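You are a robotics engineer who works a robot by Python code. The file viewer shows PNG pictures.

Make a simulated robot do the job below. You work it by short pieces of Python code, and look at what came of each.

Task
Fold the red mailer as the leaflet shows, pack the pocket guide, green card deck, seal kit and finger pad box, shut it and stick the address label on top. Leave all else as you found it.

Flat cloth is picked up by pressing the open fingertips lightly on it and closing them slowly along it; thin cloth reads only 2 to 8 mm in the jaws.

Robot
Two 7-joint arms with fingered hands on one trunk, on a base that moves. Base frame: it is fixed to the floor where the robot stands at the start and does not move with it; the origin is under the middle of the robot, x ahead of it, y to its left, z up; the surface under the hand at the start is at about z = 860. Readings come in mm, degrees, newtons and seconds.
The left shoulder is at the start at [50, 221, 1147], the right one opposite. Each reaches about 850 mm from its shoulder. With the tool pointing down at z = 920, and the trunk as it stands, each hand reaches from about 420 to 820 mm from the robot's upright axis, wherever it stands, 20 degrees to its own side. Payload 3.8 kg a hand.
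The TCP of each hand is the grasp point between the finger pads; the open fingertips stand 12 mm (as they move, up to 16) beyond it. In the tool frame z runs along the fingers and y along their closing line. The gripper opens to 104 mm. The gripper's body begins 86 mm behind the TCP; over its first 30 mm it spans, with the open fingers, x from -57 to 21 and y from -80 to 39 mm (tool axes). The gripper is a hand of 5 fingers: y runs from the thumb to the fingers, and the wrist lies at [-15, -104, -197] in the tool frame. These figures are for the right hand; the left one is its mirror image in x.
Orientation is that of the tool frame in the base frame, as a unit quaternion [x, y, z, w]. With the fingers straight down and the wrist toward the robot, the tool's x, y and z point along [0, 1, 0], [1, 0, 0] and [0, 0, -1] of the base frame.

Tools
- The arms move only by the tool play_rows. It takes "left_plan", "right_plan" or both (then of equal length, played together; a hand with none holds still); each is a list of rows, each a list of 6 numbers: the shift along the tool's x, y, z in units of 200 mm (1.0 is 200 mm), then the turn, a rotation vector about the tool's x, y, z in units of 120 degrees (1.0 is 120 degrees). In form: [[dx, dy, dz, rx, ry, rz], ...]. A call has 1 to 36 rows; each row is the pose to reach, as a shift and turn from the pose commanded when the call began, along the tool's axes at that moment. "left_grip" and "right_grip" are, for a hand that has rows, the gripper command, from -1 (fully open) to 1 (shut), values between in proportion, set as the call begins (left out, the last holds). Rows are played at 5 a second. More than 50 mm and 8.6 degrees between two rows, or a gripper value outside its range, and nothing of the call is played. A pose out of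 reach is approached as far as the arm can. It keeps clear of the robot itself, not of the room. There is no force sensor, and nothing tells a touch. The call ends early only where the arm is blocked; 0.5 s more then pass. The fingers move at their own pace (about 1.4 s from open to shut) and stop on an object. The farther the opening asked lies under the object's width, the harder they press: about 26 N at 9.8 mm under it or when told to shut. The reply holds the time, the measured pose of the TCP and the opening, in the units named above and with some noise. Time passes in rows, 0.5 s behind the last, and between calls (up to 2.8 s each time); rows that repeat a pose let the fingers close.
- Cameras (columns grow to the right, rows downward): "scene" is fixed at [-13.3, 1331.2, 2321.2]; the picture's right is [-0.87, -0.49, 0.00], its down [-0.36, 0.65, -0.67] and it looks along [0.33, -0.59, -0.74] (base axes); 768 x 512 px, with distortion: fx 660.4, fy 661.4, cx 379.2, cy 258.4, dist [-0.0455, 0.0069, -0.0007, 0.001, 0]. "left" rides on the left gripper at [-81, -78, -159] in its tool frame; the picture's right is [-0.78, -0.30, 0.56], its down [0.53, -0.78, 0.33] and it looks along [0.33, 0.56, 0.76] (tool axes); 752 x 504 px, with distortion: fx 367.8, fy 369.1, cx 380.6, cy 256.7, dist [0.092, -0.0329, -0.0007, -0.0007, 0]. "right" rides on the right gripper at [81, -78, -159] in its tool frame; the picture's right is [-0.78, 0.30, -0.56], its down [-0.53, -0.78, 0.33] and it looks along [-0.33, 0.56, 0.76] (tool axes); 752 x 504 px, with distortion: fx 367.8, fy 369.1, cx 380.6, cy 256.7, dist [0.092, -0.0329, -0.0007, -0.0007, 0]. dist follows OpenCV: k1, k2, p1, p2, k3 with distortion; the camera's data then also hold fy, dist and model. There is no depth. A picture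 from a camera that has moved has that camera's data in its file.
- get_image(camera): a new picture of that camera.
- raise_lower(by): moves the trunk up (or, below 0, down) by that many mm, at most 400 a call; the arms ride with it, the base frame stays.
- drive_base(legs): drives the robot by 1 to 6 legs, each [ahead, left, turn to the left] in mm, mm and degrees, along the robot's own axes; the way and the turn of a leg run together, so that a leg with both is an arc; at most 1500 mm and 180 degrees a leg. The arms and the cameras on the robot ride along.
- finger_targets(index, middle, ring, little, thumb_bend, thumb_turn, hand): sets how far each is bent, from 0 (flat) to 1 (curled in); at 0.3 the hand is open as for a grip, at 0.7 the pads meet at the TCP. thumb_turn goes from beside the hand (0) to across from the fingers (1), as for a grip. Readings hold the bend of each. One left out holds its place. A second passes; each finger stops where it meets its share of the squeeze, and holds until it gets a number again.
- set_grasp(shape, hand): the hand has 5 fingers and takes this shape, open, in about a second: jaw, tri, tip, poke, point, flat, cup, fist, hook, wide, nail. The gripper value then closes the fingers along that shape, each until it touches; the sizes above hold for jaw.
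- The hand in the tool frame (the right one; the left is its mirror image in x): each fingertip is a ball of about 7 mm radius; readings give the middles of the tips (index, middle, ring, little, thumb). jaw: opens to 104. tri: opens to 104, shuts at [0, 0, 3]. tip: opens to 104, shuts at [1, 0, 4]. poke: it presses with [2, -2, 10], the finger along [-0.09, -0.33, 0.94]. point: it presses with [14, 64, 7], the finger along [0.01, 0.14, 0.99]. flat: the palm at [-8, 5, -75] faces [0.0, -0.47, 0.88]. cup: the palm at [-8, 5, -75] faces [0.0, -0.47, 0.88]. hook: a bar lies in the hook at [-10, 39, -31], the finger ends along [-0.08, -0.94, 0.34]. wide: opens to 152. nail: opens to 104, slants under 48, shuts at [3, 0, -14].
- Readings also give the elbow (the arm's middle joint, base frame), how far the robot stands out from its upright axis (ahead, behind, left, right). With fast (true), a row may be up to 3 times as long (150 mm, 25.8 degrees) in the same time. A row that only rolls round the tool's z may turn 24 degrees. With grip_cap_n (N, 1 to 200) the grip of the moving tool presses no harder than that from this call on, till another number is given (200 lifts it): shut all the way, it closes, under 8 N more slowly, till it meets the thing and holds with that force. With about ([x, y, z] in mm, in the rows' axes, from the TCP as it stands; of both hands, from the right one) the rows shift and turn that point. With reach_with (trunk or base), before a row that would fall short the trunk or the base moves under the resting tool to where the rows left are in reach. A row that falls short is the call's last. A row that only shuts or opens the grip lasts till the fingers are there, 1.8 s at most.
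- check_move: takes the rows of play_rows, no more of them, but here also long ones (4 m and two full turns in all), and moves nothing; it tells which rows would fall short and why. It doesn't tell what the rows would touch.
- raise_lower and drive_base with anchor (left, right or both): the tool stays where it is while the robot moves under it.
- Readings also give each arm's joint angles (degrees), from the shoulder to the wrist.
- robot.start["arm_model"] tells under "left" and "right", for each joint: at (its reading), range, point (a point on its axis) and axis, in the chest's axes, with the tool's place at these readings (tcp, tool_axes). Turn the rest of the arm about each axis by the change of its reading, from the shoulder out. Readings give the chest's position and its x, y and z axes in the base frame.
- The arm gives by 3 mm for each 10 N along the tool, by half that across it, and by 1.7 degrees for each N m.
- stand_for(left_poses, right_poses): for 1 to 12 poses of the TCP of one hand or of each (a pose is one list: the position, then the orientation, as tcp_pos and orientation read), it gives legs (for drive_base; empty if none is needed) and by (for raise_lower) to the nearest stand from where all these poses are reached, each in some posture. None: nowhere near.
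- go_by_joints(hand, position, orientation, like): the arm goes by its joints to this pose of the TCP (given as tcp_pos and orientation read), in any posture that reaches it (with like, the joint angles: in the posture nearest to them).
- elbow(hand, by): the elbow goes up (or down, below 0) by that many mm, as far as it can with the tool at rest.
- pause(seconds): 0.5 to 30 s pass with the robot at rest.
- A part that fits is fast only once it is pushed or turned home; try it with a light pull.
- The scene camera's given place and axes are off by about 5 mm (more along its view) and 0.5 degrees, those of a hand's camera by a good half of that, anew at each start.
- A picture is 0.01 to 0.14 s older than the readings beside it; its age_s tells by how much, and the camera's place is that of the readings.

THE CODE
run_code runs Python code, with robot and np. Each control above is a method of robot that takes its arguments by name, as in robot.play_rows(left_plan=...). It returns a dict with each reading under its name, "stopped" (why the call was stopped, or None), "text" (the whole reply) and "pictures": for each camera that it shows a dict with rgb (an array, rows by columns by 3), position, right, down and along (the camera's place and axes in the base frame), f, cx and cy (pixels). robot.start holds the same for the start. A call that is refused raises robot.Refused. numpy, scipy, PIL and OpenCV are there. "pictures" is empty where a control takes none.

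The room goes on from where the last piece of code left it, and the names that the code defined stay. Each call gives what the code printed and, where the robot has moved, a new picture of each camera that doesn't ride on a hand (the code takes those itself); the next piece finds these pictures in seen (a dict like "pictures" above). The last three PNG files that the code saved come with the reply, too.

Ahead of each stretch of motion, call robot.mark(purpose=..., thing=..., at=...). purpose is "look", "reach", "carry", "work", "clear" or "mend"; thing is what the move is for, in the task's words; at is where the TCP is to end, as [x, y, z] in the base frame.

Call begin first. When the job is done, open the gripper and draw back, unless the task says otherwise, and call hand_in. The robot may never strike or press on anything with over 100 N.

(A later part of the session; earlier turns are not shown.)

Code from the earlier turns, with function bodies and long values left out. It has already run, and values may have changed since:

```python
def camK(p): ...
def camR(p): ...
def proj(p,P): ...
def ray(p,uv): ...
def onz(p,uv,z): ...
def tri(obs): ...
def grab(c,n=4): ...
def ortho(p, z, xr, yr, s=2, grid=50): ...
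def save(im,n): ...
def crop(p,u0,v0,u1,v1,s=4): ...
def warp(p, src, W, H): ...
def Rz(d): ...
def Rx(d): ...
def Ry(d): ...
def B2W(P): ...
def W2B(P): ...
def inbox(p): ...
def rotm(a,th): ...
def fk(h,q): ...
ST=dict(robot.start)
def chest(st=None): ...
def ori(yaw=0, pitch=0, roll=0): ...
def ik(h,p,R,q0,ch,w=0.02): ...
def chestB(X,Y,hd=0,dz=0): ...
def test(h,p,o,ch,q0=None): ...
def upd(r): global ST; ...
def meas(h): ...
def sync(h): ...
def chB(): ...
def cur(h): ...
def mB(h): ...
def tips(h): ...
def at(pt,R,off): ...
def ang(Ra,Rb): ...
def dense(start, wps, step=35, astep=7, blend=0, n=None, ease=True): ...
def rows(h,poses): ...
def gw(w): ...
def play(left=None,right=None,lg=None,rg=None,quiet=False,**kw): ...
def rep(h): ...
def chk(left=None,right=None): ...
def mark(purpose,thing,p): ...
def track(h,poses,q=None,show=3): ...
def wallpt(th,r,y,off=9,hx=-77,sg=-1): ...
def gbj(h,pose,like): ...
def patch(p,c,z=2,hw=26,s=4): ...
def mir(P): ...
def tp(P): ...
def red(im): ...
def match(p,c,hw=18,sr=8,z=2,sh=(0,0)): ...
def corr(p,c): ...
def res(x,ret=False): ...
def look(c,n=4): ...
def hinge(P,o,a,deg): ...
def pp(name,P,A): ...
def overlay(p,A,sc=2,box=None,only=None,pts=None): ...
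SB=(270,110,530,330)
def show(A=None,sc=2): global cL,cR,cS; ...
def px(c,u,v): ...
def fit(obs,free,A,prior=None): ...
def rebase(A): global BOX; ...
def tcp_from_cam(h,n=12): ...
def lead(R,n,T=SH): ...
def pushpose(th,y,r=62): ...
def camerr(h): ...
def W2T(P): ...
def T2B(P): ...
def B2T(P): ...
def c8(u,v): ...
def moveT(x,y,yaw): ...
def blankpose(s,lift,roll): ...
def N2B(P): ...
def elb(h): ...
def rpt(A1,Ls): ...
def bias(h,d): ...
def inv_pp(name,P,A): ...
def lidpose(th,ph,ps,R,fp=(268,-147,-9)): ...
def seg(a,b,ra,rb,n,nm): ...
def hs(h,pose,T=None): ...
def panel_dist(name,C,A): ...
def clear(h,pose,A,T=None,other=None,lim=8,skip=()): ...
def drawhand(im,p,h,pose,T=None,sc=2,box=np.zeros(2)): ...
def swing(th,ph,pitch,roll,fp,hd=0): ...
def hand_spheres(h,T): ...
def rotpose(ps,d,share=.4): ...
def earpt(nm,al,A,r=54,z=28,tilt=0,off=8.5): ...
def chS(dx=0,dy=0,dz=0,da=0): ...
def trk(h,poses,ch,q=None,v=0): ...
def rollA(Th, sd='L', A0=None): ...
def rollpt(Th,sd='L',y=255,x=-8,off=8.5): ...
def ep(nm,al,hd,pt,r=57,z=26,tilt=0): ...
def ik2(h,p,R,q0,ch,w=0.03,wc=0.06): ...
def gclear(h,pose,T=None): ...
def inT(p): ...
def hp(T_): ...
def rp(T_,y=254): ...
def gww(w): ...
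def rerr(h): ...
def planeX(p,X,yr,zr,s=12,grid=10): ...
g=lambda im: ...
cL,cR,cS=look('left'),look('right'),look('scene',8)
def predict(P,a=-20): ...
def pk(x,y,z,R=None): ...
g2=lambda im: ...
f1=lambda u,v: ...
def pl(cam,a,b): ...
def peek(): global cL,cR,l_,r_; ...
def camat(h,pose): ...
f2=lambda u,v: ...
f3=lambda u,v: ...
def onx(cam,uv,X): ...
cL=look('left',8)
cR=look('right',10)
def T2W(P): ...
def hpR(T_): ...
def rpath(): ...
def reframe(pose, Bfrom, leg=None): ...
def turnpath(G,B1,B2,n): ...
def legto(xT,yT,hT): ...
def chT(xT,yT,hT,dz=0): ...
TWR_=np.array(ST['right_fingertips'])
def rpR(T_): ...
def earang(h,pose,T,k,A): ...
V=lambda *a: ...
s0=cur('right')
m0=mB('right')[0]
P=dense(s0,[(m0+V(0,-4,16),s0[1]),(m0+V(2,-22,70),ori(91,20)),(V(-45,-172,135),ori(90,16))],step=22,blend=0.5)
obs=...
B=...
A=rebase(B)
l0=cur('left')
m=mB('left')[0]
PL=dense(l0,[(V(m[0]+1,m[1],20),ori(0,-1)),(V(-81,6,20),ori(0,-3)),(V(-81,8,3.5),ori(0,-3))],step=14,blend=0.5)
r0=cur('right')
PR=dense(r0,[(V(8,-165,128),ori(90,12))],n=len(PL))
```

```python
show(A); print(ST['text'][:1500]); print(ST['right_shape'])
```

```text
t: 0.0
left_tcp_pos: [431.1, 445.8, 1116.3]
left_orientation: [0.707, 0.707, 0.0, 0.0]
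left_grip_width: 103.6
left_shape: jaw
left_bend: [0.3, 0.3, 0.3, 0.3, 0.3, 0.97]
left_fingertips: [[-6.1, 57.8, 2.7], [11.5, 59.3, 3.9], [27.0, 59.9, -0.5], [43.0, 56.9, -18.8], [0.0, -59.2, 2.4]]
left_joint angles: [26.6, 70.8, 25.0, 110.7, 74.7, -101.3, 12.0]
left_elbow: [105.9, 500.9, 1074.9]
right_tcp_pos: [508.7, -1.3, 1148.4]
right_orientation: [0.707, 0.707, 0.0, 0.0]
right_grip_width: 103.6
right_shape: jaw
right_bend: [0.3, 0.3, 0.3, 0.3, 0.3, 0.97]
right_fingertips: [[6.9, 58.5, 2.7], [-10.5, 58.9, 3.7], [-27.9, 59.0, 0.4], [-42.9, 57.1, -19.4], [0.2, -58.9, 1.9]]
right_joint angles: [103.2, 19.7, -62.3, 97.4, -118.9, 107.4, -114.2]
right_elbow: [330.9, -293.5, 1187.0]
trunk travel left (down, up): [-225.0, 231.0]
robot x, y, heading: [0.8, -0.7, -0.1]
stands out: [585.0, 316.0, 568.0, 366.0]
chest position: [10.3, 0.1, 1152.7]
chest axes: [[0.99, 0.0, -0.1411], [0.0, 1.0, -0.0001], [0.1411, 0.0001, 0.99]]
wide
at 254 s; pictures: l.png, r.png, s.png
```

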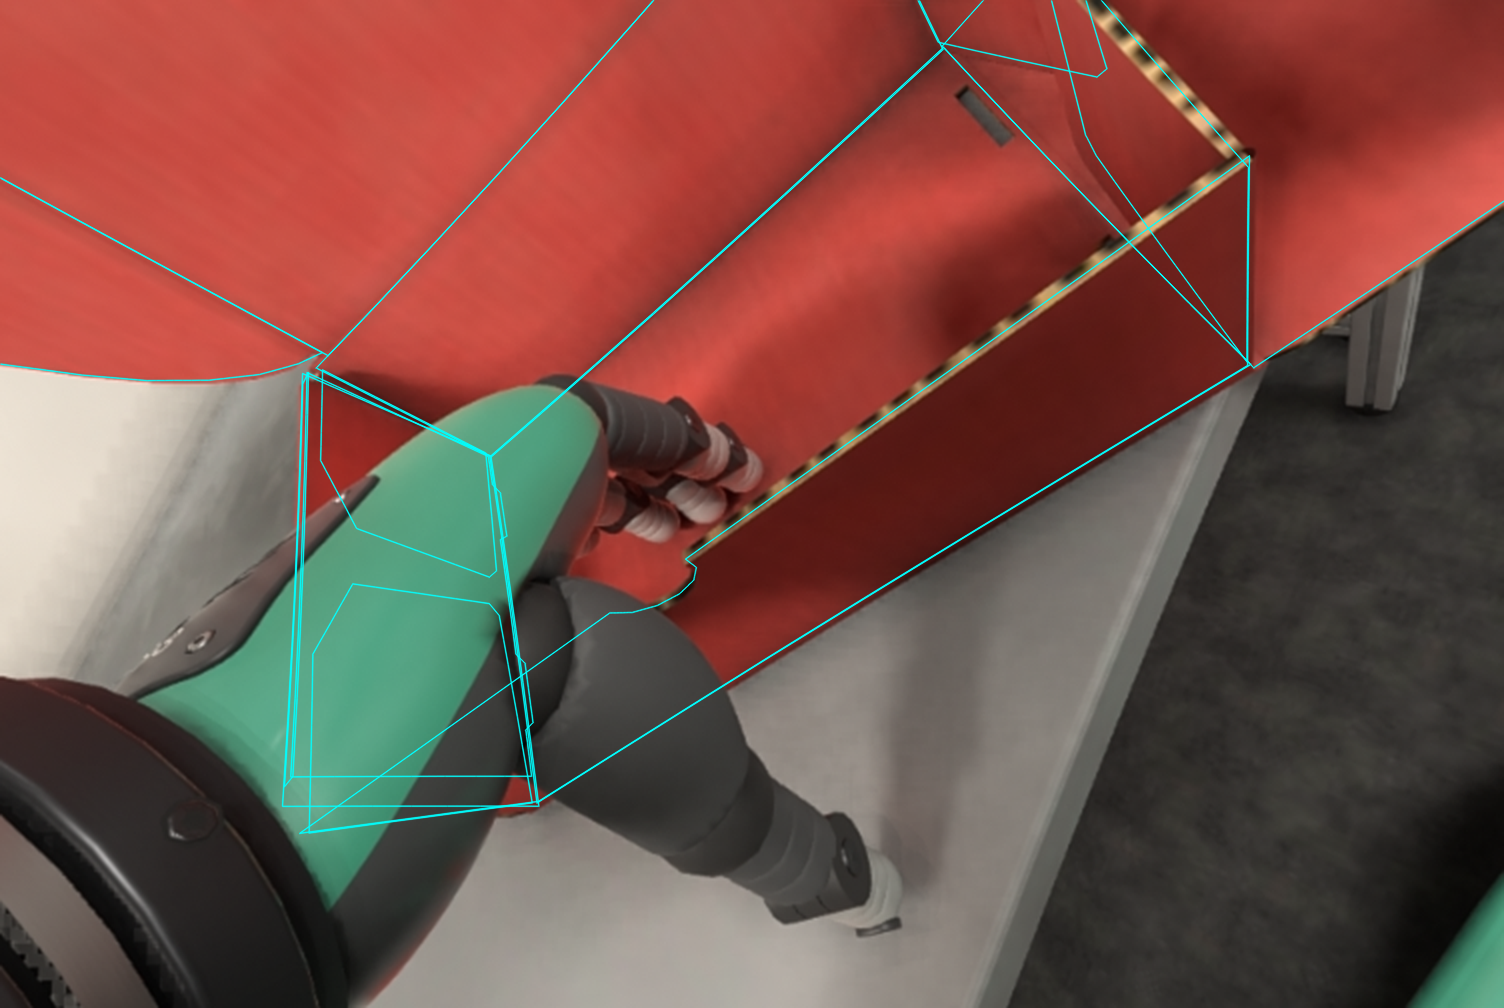

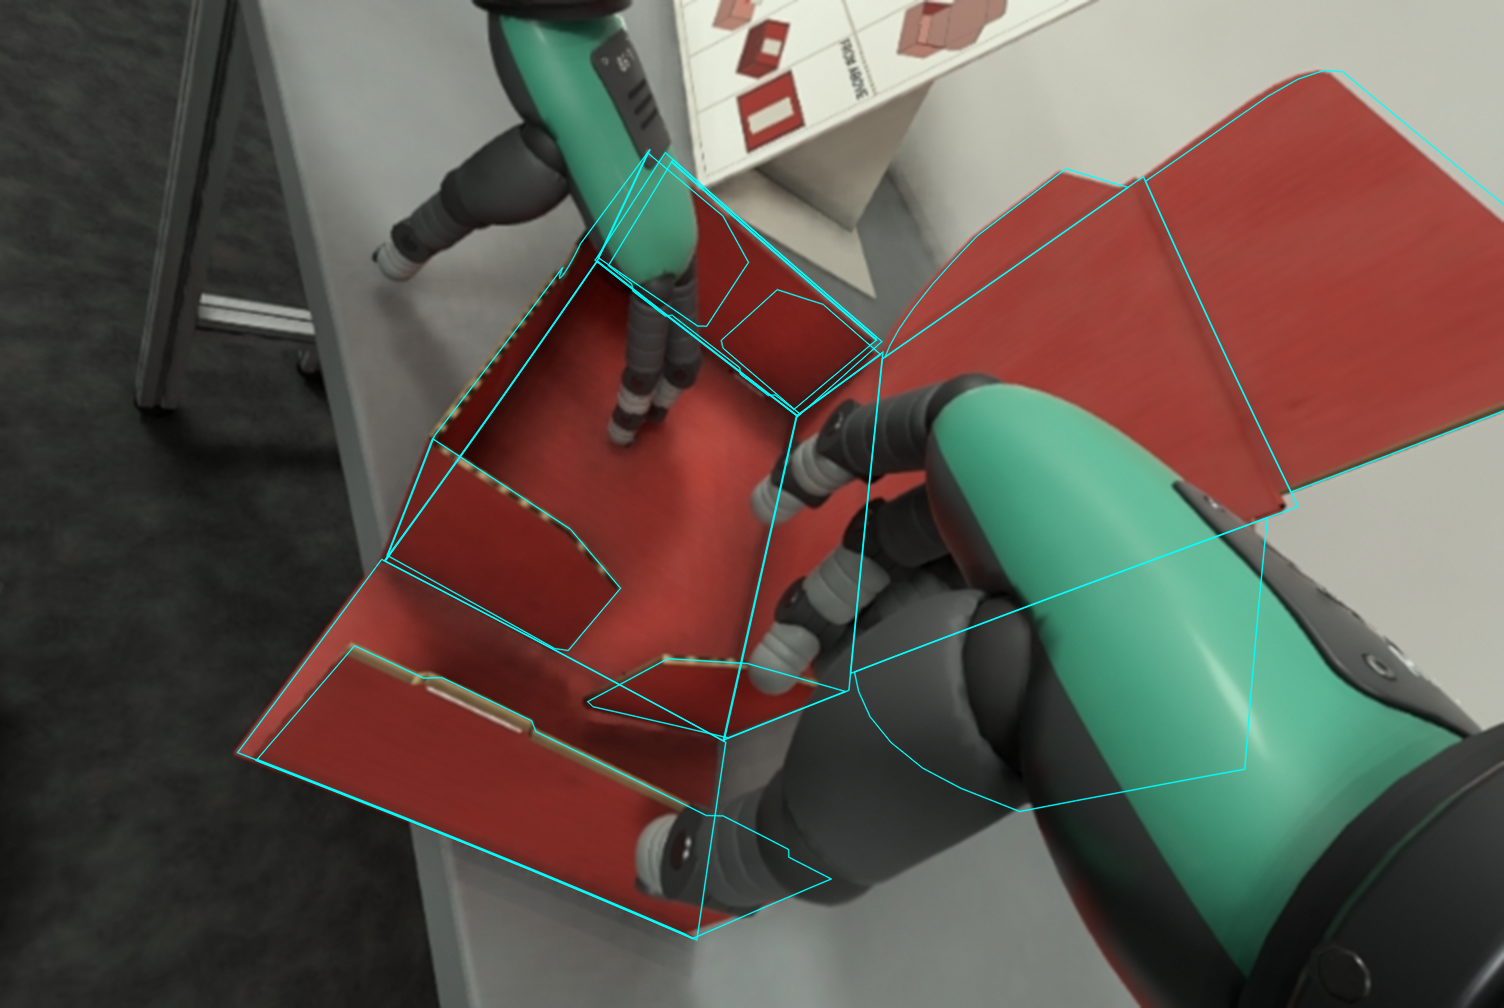

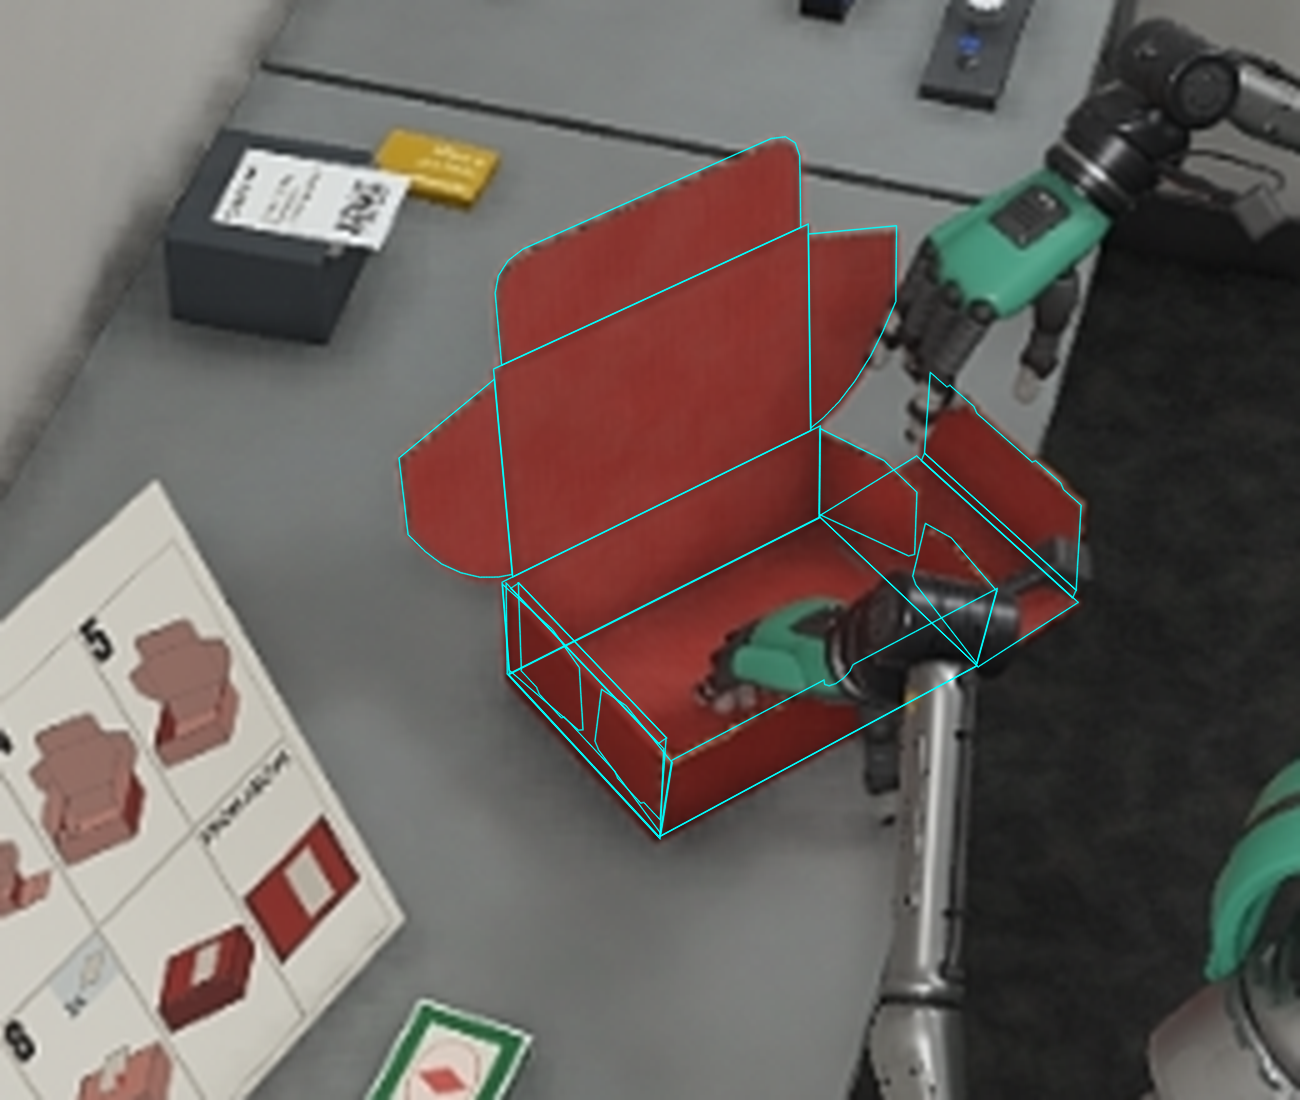

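```python
mark('mend','right hand, to shut it for the back right ear',cur('right')[0])
r=upd(robot.finger_targets(index=.68,middle=.68,ring=.68,little=.63,thumb_bend=.66,hand='right'))
print(r['text'][:300]); print(ST['right_bend'],ST['right_fingertips']); rep('right')
```

```text
t: 255.1
left_tcp_pos: [482.2, 139.1, 875.3]
left_orientation: [0.847, 0.531, 0.0, -0.006]
left_grip_width: 95.3
left_shape: jaw
left_bend: [0.31, 0.3, 0.3, 0.3, 0.35, 0.97]
left_fingertips: [[-6.2, 58.6, 3.0], [11.0, 58.2, 3.7], [27.1, 60.3, 0.3], [42.2, 56.7, -19.3], [-0.1, -58.9, 1.2]]
left_joint
[0.67, 0.68, 0.68, 0.63, 0.64, 1.0] [[6.1, 9.5, 4.0], [-10.9, 10.5, 3.9], [-28.4, 10.0, 0.9], [-42.0, 18.6, -11.3], [2.9, -14.3, 3.3]]
right t 255.1 tcp [   8.3 -165.7  127.8] err [ 0.3 -0.7 -0.2] aerr 0.4 w 9.0 q [ 20.  60.   2. 126.  94. -73. -25.]
   tips [[2.2, -155.6, 125.9], [19.2, -154.7, 126.3], [36.7, -155.8, 129.2], [50.3, -150.1, 143.0], [5.4, -179.0, 121.5]]
at 255 s; pictures: scene
```

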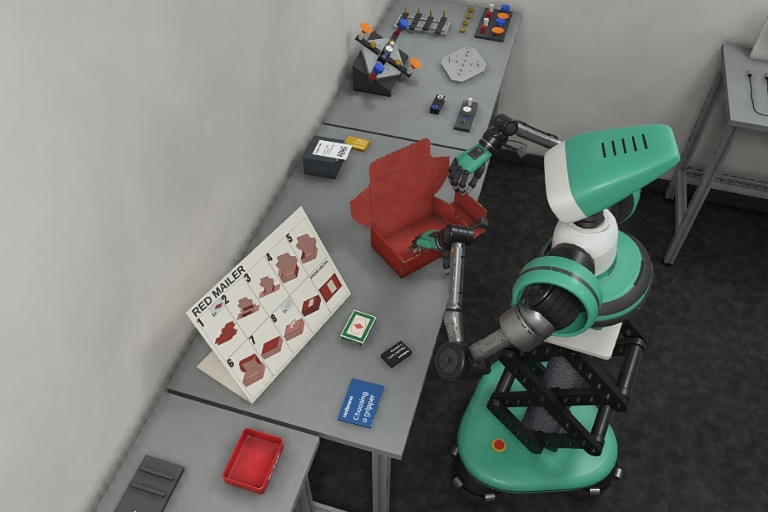

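```python
Lh=hs('left',mB('left'))
print(pp('innerR',[[0,-276.5],[0,-203]],A).round(1))
for p,pit in (((10,-165,90),12),((10,-163,75),12),((10,-160,62),12),((10,-152,52),14),((11,-143,42),16),((12,-130,32),18),((12,-112,26),22),((8,-95,24),24),((5,-86,23),24),((5,-90,60),18),((0,-100,100),18)):
    P=(V(*p),ori(90,pit))
    print(p,pit,earang('right',P,None,'earFR',A),earang('right',P,None,'earBR',A),clear('right',P,A,None,Lh,8,skip=('earFR','earBR')))
```

```text
[[   0.  -192.6   89.8]
 [   0.  -198.1   16.5]]
(10, -165, 90) 12 None None {'thumbM>innerR+': 2, 'thumbT>innerR+': 2}
(10, -163, 75) 12 None None {'thumbM>innerR+': -3, 'thumbT>innerR+': 4}
(10, -160, 62) 12 None (np.float64(75.0), 'middleT', array([  21., -143.,   70.])) {'thumbB>innerR+': 2, 'thumbM>innerR+': -4}
(10, -152, 52) 14 None (np.float64(87.0), 'middleM', array([  21., -130.,   70.])) {'thumbB>innerR+': -6, 'thumbM>innerR+': -1}
(11, -143, 42) 16 None (np.float64(102.0), 'ringM', array([  39., -119.,   73.])) {'thumbB>innerR+': -4, 'thumbM>innerR+': 8}
(12, -130, 32) 18 None (np.float64(122.0), 'ringP', array([  40., -104.,   74.])) {'thumbB>innerR+': 0}
(12, -112, 26) 22 None (np.float64(143.0), 'littleM', array([ 55., -96.,  62.])) {'thumbT>sideR+': 8, 'wrist>innerR-': -6}
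(8, -95, 24) 24 None (np.float64(150.0), 'littleM', array([ 51., -81.,  60.])) {'thumbT>base+': 6, 'wrist>innerR+': -11, 'thumbT>table': 7}
(5, -86, 23) 24 (np.float64(102.0), 'thumbM', array([   2., -107.,   30.])) (np.float64(152.0), 'littleM', array([ 48., -72.,  59.])) {'thumbT>base+': 5, 'wrist>innerR+': -8, 'wrist>innerR-': 4, 'thumbT>table': 6}
(5, -90, 60) 18 None (np.float64(144.0), 'littleT', array([ 47., -76.,  76.])) {}
(0, -100, 100) 18 None None {}
at 255 s; pictures: none, as the robot has not moved
```

```python
W=[((10,-162,85),10),((10,-158,62),11),((10,-150,51),13),((11,-141,41),15),((12,-128,32),16),((11,-110,27),18),((6,-90,25),20)]
P=dense(cur('right'),[(V(*p),ori(90,pit)) for p,pit in W],step=17,blend=0.4)
for q in P[::2]: print(q[0].round(),earang('right',q,None,'earBR',A),clear('right',q,A,None,Lh,4,skip=('earFR','earBR')))
Q,E=trk('right',P,chB());print(E.max(),Q.min(0).round(),Q.max(0).round())
mark('work','back right ear of the mailer',P[-1][0])
play(right=P+[P[-1]]); rep('left'); show(dict(A,earBR=150))
```

```text
[   8. -164.  120.] None {}
[  10. -162.   87.] None {'thumbM>innerR+': 3}
[  10. -153.   56.] (np.float64(86.0), 'ringM', array([  38., -130.,   76.])) {'thumbB>innerR+': -2, 'thumbM>innerR+': -1}
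[  12. -129.   33.] (np.float64(124.0), 'ringP', array([  40., -102.,   75.])) {}
[  8. -98.  26.] (np.float64(150.0), 'littleM', array([ 51., -81.,  61.])) {'wrist>innerR+': -1}
0.0007613783219234273 [ 12.  47. -12. 119.  81. -73. -35.] [ 20.  60.   1. 125.  94. -60. -26.]
right t 257.7 tcp [  6.7 -92.3  28.8] err [ 0.7 -2.3  3.8] aerr 0.8 w 8.4 q [ 16.  48. -12. 120.  81. -59. -34.]
   tips [[0.7, -81.9, 28.3], [18.3, -81.3, 28.7], [35.1, -82.9, 31.6], [48.8, -76.1, 48.4], [7.3, -101.9, 20.3]]
left t 257.7 tcp [-80.3   9.1  15.2] err [ 0.7  1.1 11.7] aerr 2.5 w 95.3 q [ 40.  24. -49. 124.  24. -91.  33.]
   tips [[-21.7, 3.2, 11.6], [-19.4, 23.2, 10.2], [-20.1, 36.5, 14.6], [-23.6, 51.4, 34.4], [-140.3, 8.9, 14.3]]
at 258 s; pictures: scene, l.png, r.png, s.png
```

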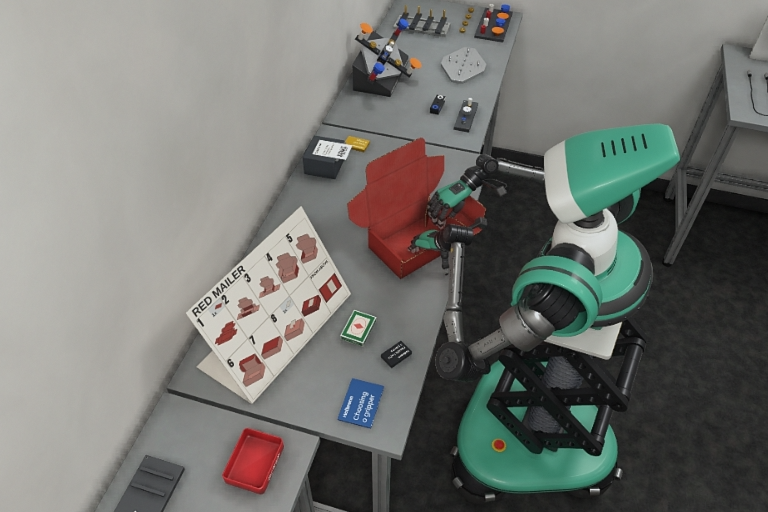

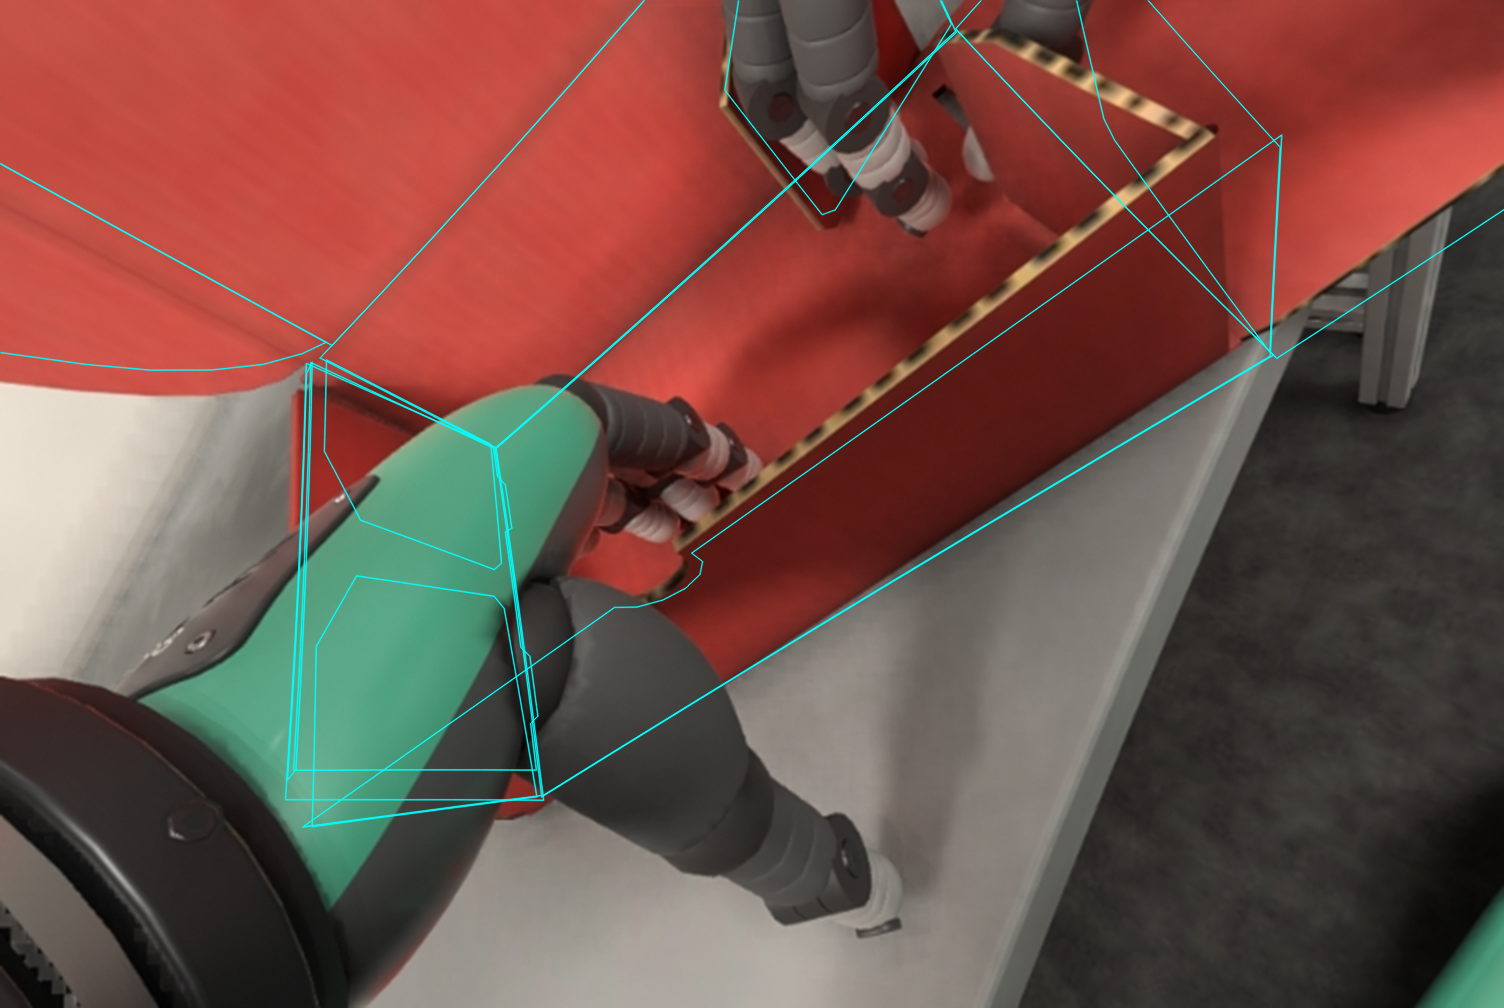

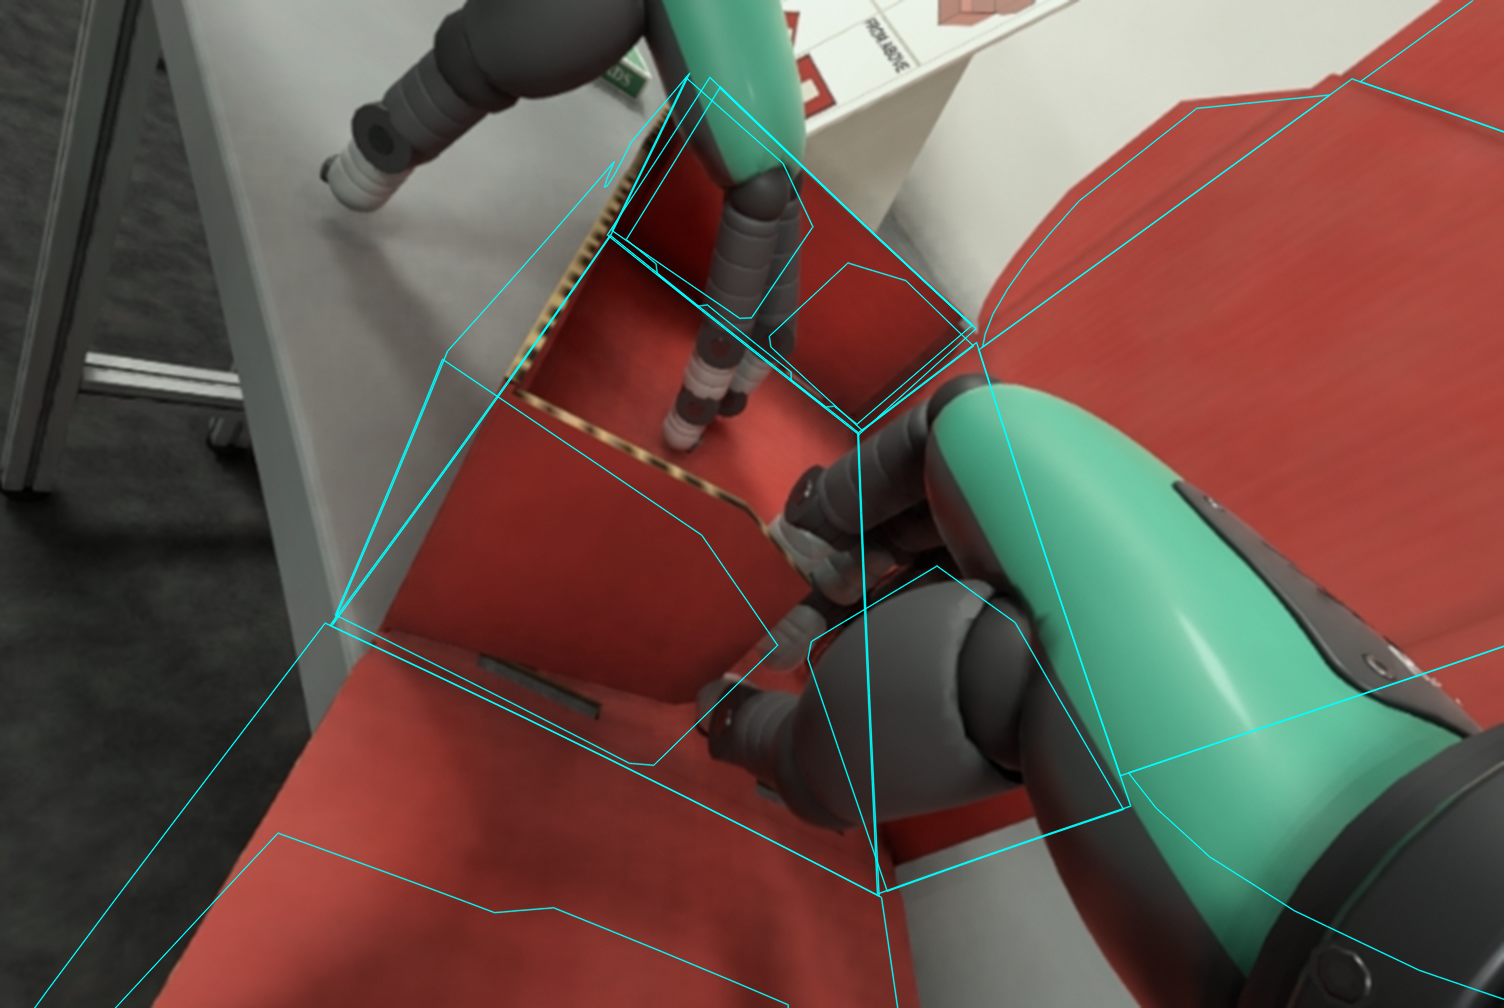

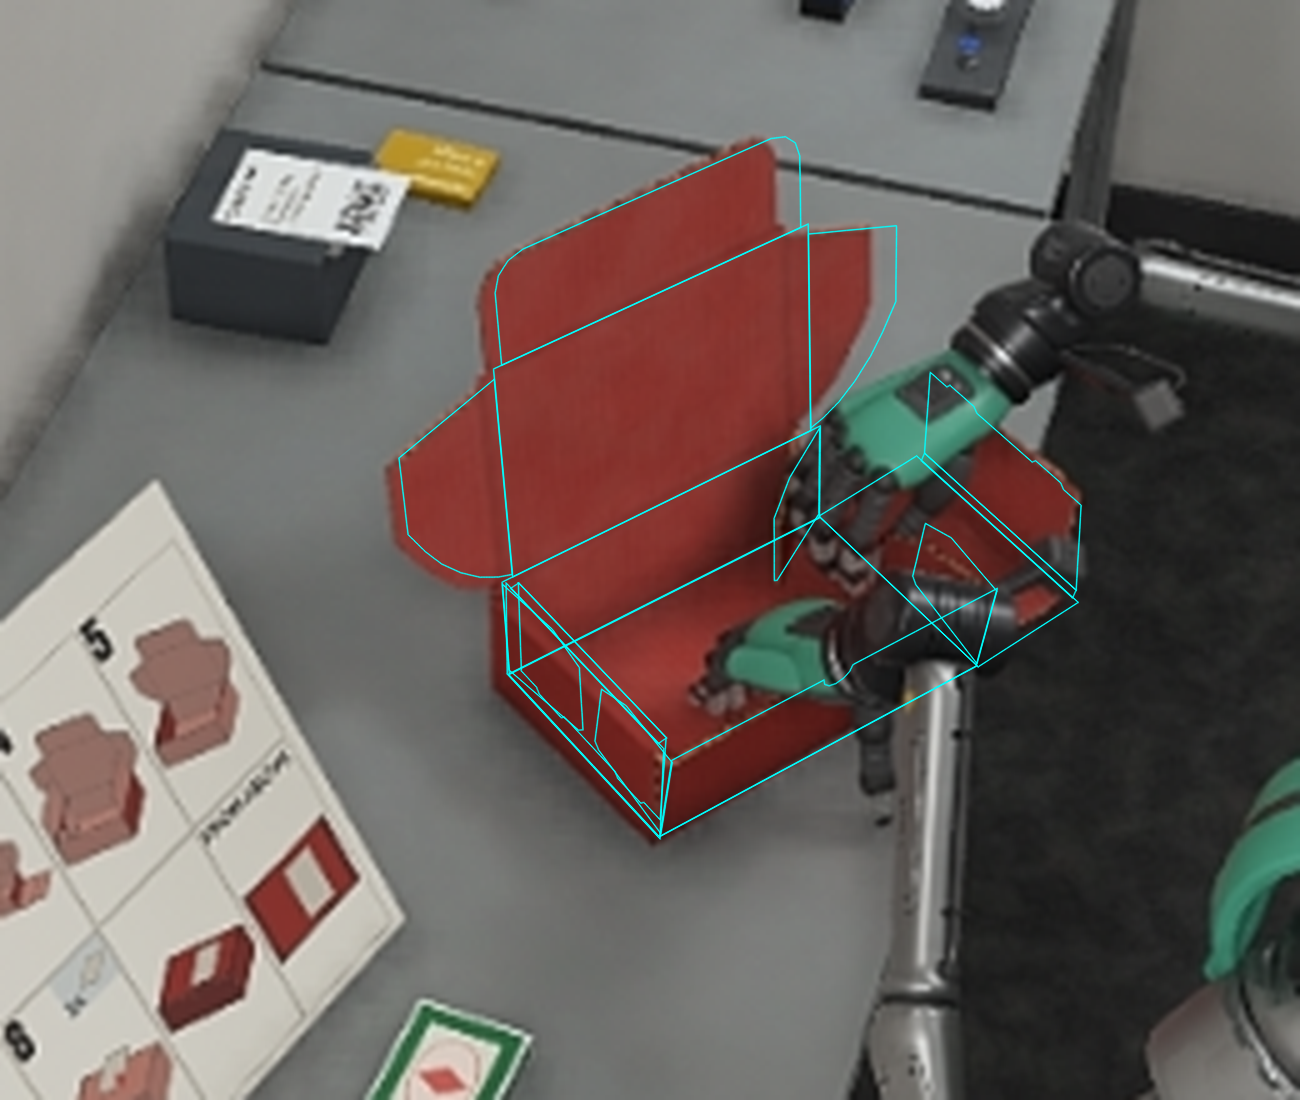

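```python
obs=[('s','base',(-77.5,121),(655,848)),('s','dustR',(273,-176.5),(871,230)),('s','dustL',(273,176.5),(386,467)),
('l','base',(-78.5,-119),(1238,341)),('l','front',(-152,-118),(1216,129)),('l','back',(151.5,118),(303,380)),('l','earBR',(84,-190.5),(820,228)),('l','earBR',(134,-190.5),(722,102)),('l','front',(-152,-10.5),(678,548)),
('r','front',(-152,-118),(510,385)),('r','base',(-77.5,-118.5),(383,630)),('r','dustL',(273,176.5),(1181,101)),('r','earFR',(-147,-166),(742,502)),('r','base',(-56.5,-114),(480,660)),('r','base',(-24.5,-114),(599,712))]
B=fit(obs,['dx','dy','yaw','front','back','earFR','earBR'],dict(A,earFR=100,earBR=140))
save(overlay(cL,B,2),'l');save(overlay(cR,B,2),'r');save(overlay(cS,B,5,SB),'s')
```

```text
{'dx': 2.6, 'dy': 7.1, 'yaw': 2.7, 'front': 83.8, 'back': 84.5, 'earFR': 97.5, 'earBR': 140.2} res [-0.3 -0.8 -0.7 -1.6 -0.2  0.7 -1.2 -0.1  0.1 -4.2 -0.2  0.1  0.2 -2.1 -0.6 -1.2 -1.5 -0.7 -1.7 -5.  -2.1  0.4  0.  -2.6  1.9 -0.1 -0.1 -2.2  1.  -0.6]
at 258 s; pictures: l.png, r.png, s.png
```

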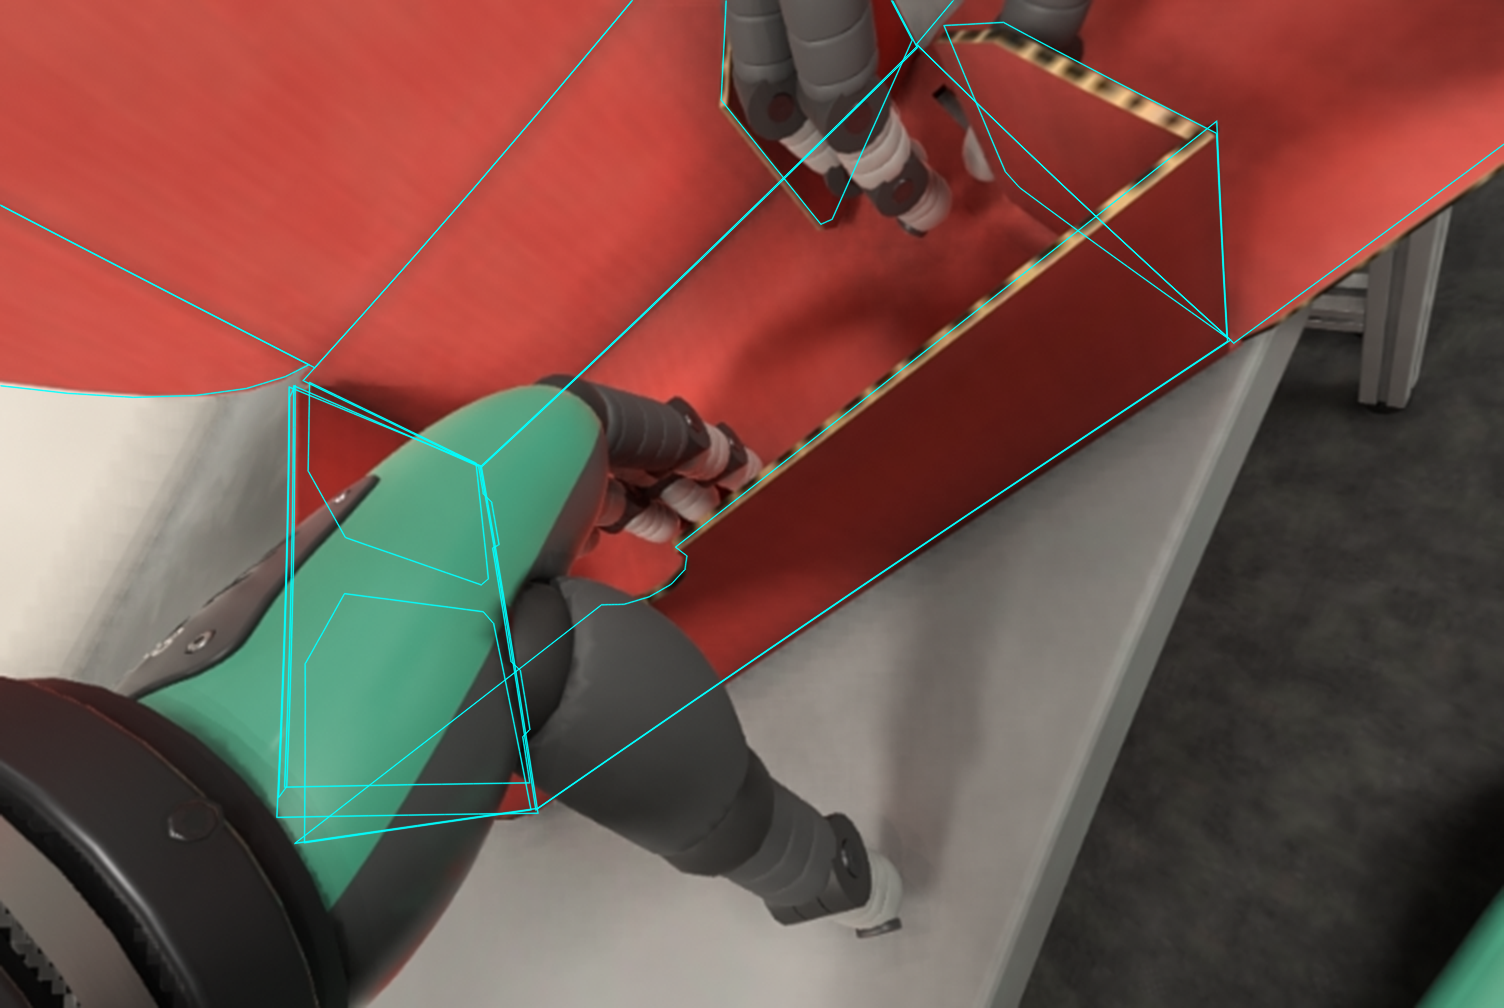

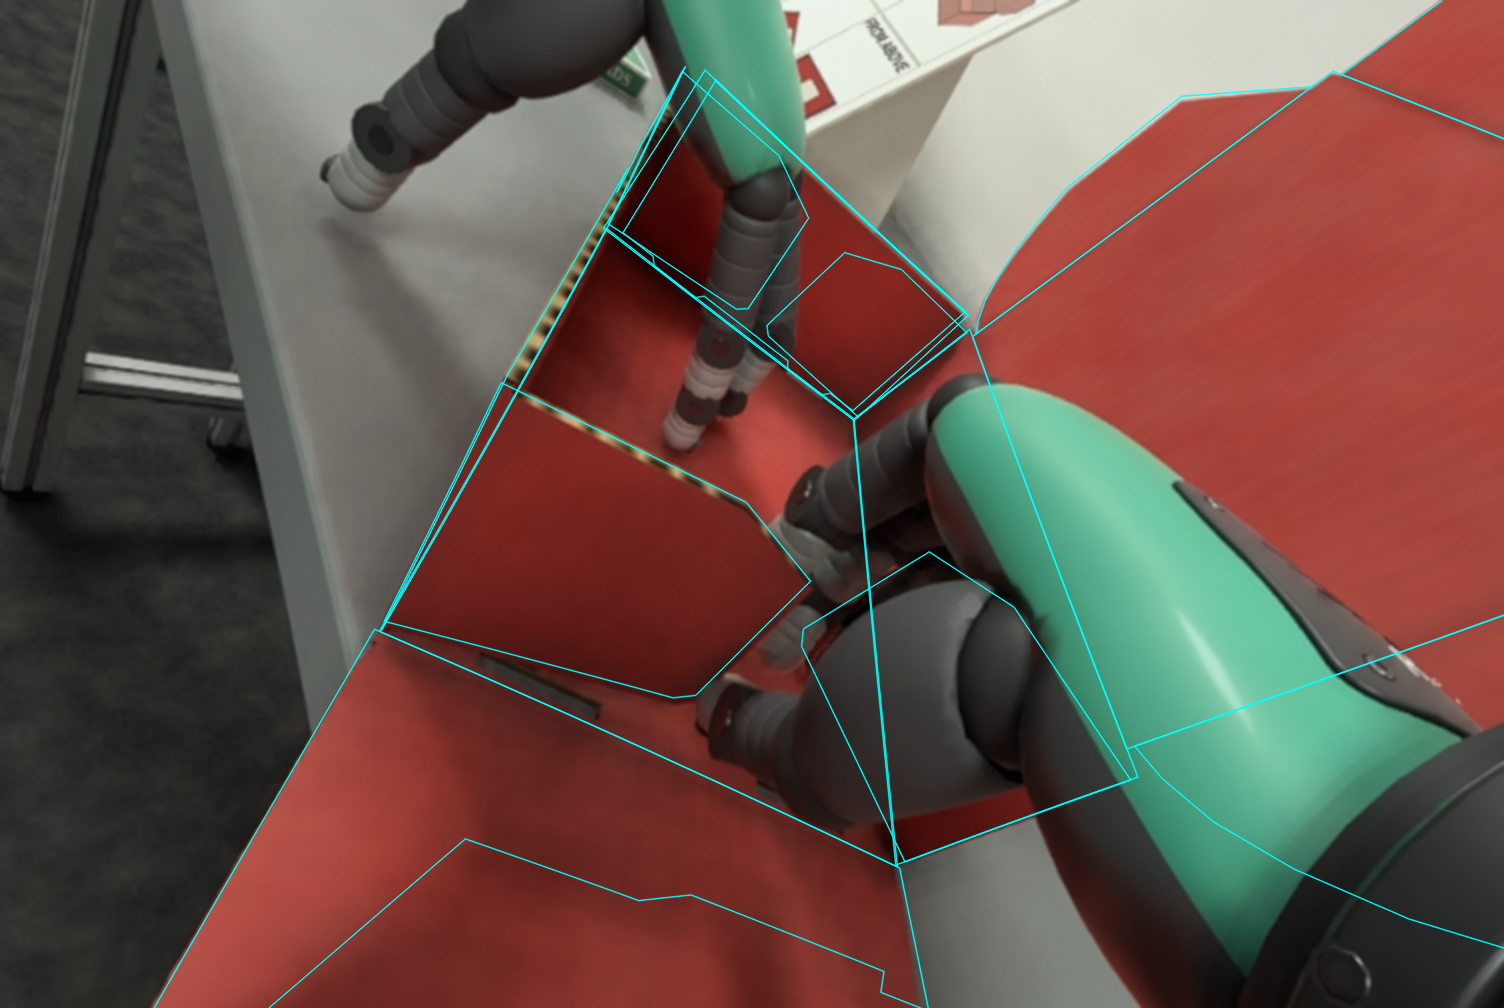

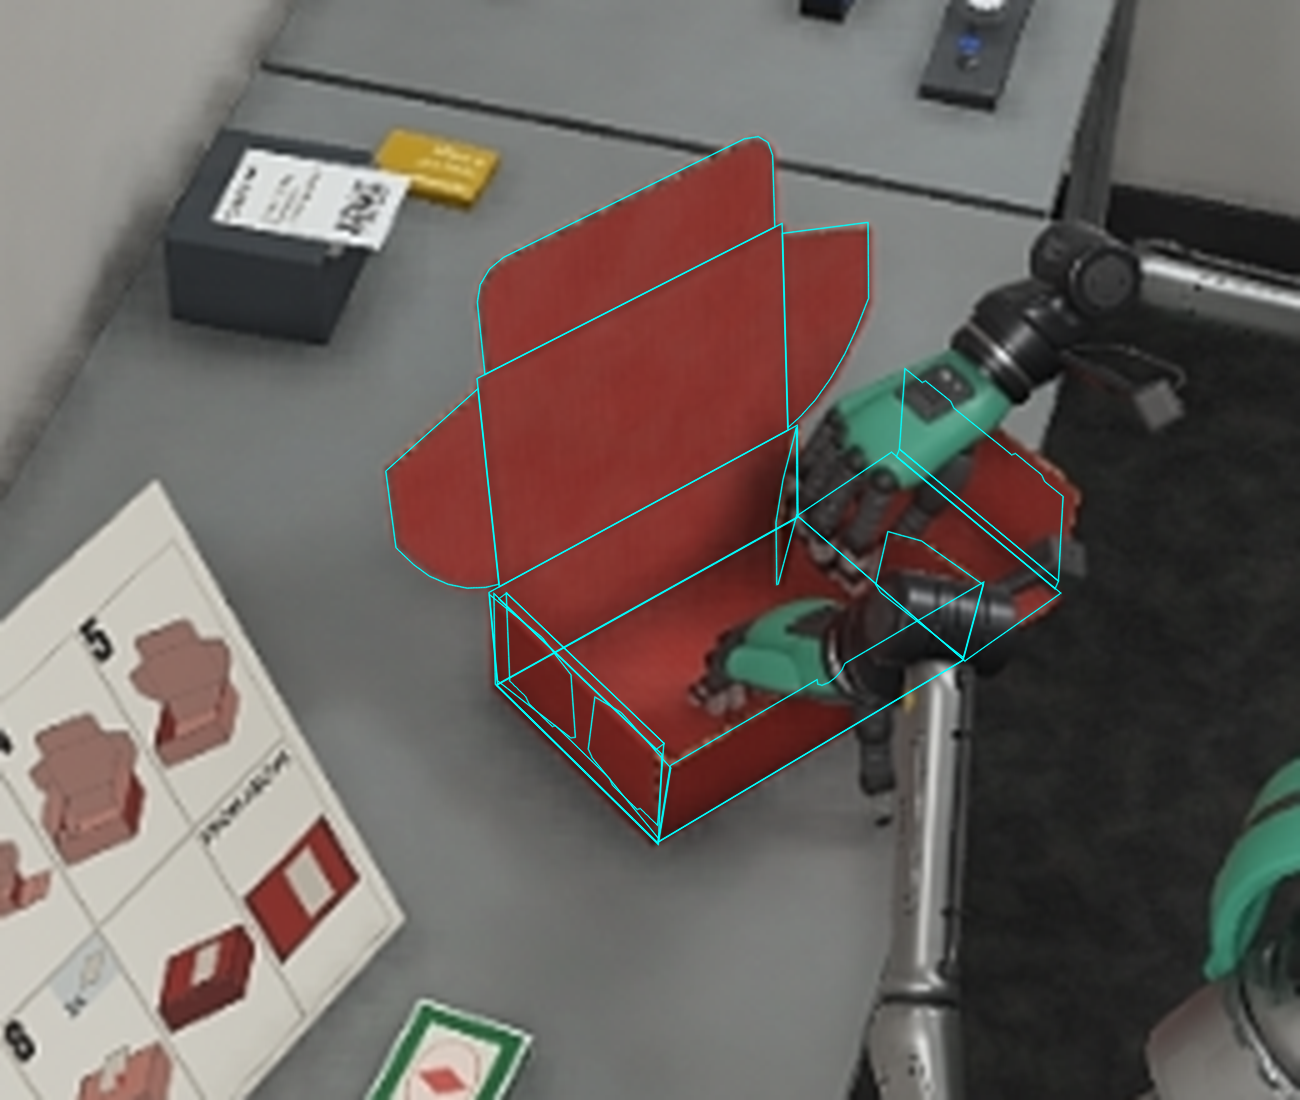

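```python
A=rebase(dict(B,earBR=90,earFR=85)); Lh=hs('left',mB('left'))
print(cur('right')[0],mB('left')[0],B2T(np.zeros(3)))
for X in(-60,-45,-30,-15): print(X,[round(B2T(V(X,y,0))[0]+133) for y in(-180,-195,-215)])
TW=np.array(TWR_); TT=TW[4]
TJ=np.array([[6,59,3],[-11,59,4],[-28,60,0],[-43,57,-19],[0,-60,2.]])
def wallpt(w,X=-50,r=70,off=9.5):
    a=np.radians(w); return V(X,-120-r*np.cos(a)-off*np.sin(a),1+r*np.sin(a)-off*np.cos(a))
q0=np.array(ST['right_joint angles']);ch=chB()
for yaw in (75,82,90):
  for pit in (60,70,80):
    p,R=at(wallpt(-8),ori(yaw,pit),TJ[4]); q,e=ik('right',p,R,np.array([-26,28,58,123,113,-94,-64.]),ch); print(yaw,pit,p.round(),'e%.1f'%e,q.round(),clear('right',(p,R),A,TJ,Lh,6))
```

```text
BOX {'o': array([558.49, 102.47, 860.  ]), 'a': np.float64(-22.9394887318471)}
[ -1.22 -97.18  25.  ] [-82.71   5.85  15.2 ] [ 6.51 56.65  0.  ]
-60 [-15, -23, -35]
-45 [-2, -11, -23]
-30 [10, 1, -11]
-15 [22, 13, 1]
75 60 [ -43. -161.   35.] e0.0 [-15.  -2.  25. 123. 102. -71. -81.] {'indexT>earFR-': 3, 'thumbM>sideR-': -2, 'thumbM>stripR-': -2, 'indexP>innerR-': 5, 'indexP>innerR+': -1, 'middleP>innerR-': -1, 'ringP>innerR-': 3, 'thumbM>innerR-': 0, 'palm>innerR-': 6}
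75 70 [ -45. -170.   39.] e0.0 [-14.  -7.  29. 118. 111. -77. -88.] {'thumbM>sideR-': 3, 'thumbM>stripR-': 3, 'indexP>innerR-': 1, 'indexP>innerR+': 3, 'middleP>innerR-': 3, 'middleP>innerR+': 5, 'littleT>innerR+': 5}
75 80 [ -48. -180.   41.] e0.0 [-11. -11.  32. 111. 118. -84. -93.] {'indexM>innerR-': 3, 'indexM>innerR+': 4, 'middleM>innerR-': 5, 'middleM>innerR+': 4, 'littleT>innerR-': 4}
82 60 [ -46. -160.   35.] e0.0 [-12.   2.  25. 119. 105. -76. -79.] {'indexT>earFR-': 3, 'middleT>earFR-': 4, 'thumbM>sideR-': -1, 'thumbM>stripR-': -2, 'indexP>innerR-': -2, 'indexP>innerR+': 6, 'middleP>innerR-': 4, 'middleP>innerR+': -1, 'ringP>innerR-': 2, 'littleP>innerR-': 5, 'thumbM>innerR-': 1}
82 70 [ -47. -170.   39.] e0.0 [-10.  -3.  28. 114. 113. -82. -86.] {'thumbM>sideR-': 4, 'thumbM>stripR-': 3, 'indexP>innerR-': 1, 'indexP>innerR+': 3, 'middleP>innerR-': 2, 'middleP>innerR+': 6}
82 80 [ -49. -180.   41.] e0.0 [ -8.  -7.  31. 107. 119. -88. -90.] {'indexM>innerR-': 3, 'indexM>innerR+': 4, 'middleM>innerR-': 5, 'middleM>innerR+': 5, 'littleT>innerR-': 2}
90 60 [ -50. -160.   35.] e0.0 [ -8.   6.  24. 115. 108. -82. -78.] {'indexT>earFR-': 4, 'middleT>earFR-': 1, 'thumbM>sideR-': -1, 'thumbM>stripR-': -1, 'indexP>innerR-': -2, 'indexP>innerR+': 5, 'middleP>innerR-': 3, 'middleP>innerR+': 0, 'ringP>innerR-': 5, 'ringP>innerR+': 2, 'littleP>innerR-': 3, 'littleP>innerR+': 5, 'thumbM>innerR-': 1}
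90 70 [ -50. -169.   39.] e0.0 [ -6.   2.  27. 109. 115. -87. -84.] {'thumbM>sideR-': 4, 'thumbM>stripR-': 4, 'indexP>innerR-': 1, 'indexP>innerR+': 2, 'middleP>innerR-': 2}
90 80 [ -50. -180.   41.] e0.0 [ -4.  -3.  30. 103. 121. -93. -87.] {'indexM>innerR-': 3, 'indexM>innerR+': 3, 'middleM>innerR-': 4, 'middleM>innerR+': 5, 'littleT>innerR-': 5, 'littleT>innerR+': 4}
at 258 s; pictures: none, as the robot has not moved
```

```python
s0=cur('right')
P1=dense(s0,[(V(-1,-106,55),ori(88,17)),(V(-5,-122,100),ori(88,18)),(V(-10,-140,125),ori(88,22))],step=25,blend=0.4)
T135=TJ+(TW-TJ)*0.65
app=at(V(-60,-232,8),ori(84,76),T135[4])
P2=dense(P1[-1],[(V(-25,-190,150),ori(87,40)),(V(-45,-222,125),ori(85,60)),app],step=25,astep=7,blend=0.6)
for q in P1: print(q[0].round(),clear('right',q,A,None,Lh,4,skip=('earFR','earBR')))
for q in P2: print(q[0].round(),clear('right',q,A,T135,Lh,10),clear('right',q,A,None,Lh,10))
Q,E=trk('right',P1+P2,chB());print(E.max(),Q.min(0).round(),Q.max(0).round(),Q[-1].round())
```

```text
[  -1. -100.   36.] {}
[  -1. -107.   57.] {}
[  -3. -114.   77.] {}
[  -5. -122.   98.] {}
[  -8. -134.  116.] {}
[ -10. -140.  125.] {}
[ -13. -149.  130.] {} {}
[ -18. -168.  139.] {} {}
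[ -24. -186.  147.] {} {}
[ -31. -199.  143.] {} {}
[ -37. -210.  135.] {} {}
[ -44. -219.  125.] {} {}
[ -50. -217.  107.] {} {}
[ -55. -212.   87.] {} {'indexT>innerR-': 3, 'middleT>innerR-': 4, 'ringT>innerR-': 9, 'thumbT>innerR-': 7}
[ -58. -209.   77.] {} {'indexT>innerR-': 0, 'middleT>innerR-': 1, 'ringT>innerR-': 6, 'thumbT>innerR-': 3}
0.0036019054930845427 [-14.   3. -13. 116.  81. -82. -85.] [ 22.  53.  35. 130. 125. -61. -27.] [-13.   3.  31. 116. 125. -82. -85.]
at 258 s; pictures: none, as the robot has not moved
```

```python
mark('reach','right side wall of the mailer',P2[-1][0])
play(right=P1,quiet=True)
play(right=P2,rg=gww(135)); rep('left'); print(ST['right_bend'],ST['right_fingertips']); show(A)
```

```text
right t 262.1 tcp [ -58.5 -209.7   77.7] err [-0.3 -0.9  0.7] aerr 0.4 w 135.0 q [-17.   9.  28. 116. 132. -77. -89.]
   tips [[-63.8, -198.4, 151.3], [-46.8, -199.1, 151.9], [-30.5, -203.8, 152.1], [-17.6, -225.0, 151.7], [-60.4, -234.4, 6.8]]
left t 262.1 tcp [-83.    6.2  14.7] err [ 0.5  1.4 11.2] aerr 2.6 w 95.6 q [ 40.  24. -49. 124.  24. -91.  33.]
   tips [[-24.7, -2.7, 11.2], [-23.1, 14.8, 10.4], [-21.5, 30.5, 14.2], [-24.2, 45.5, 34.0], [-141.8, 9.0, 14.0]]
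[0.21, 0.22, 0.19, 0.13, 0.0, 1.0] [[6.1, 74.1, -7.1], [-10.9, 74.8, -6.2], [-27.6, 74.2, -9.1], [-42.6, 69.1, -28.2], [-0.3, -74.7, -7.1]]
at 263 s; pictures: scene, l.png, r.png, s.png
```

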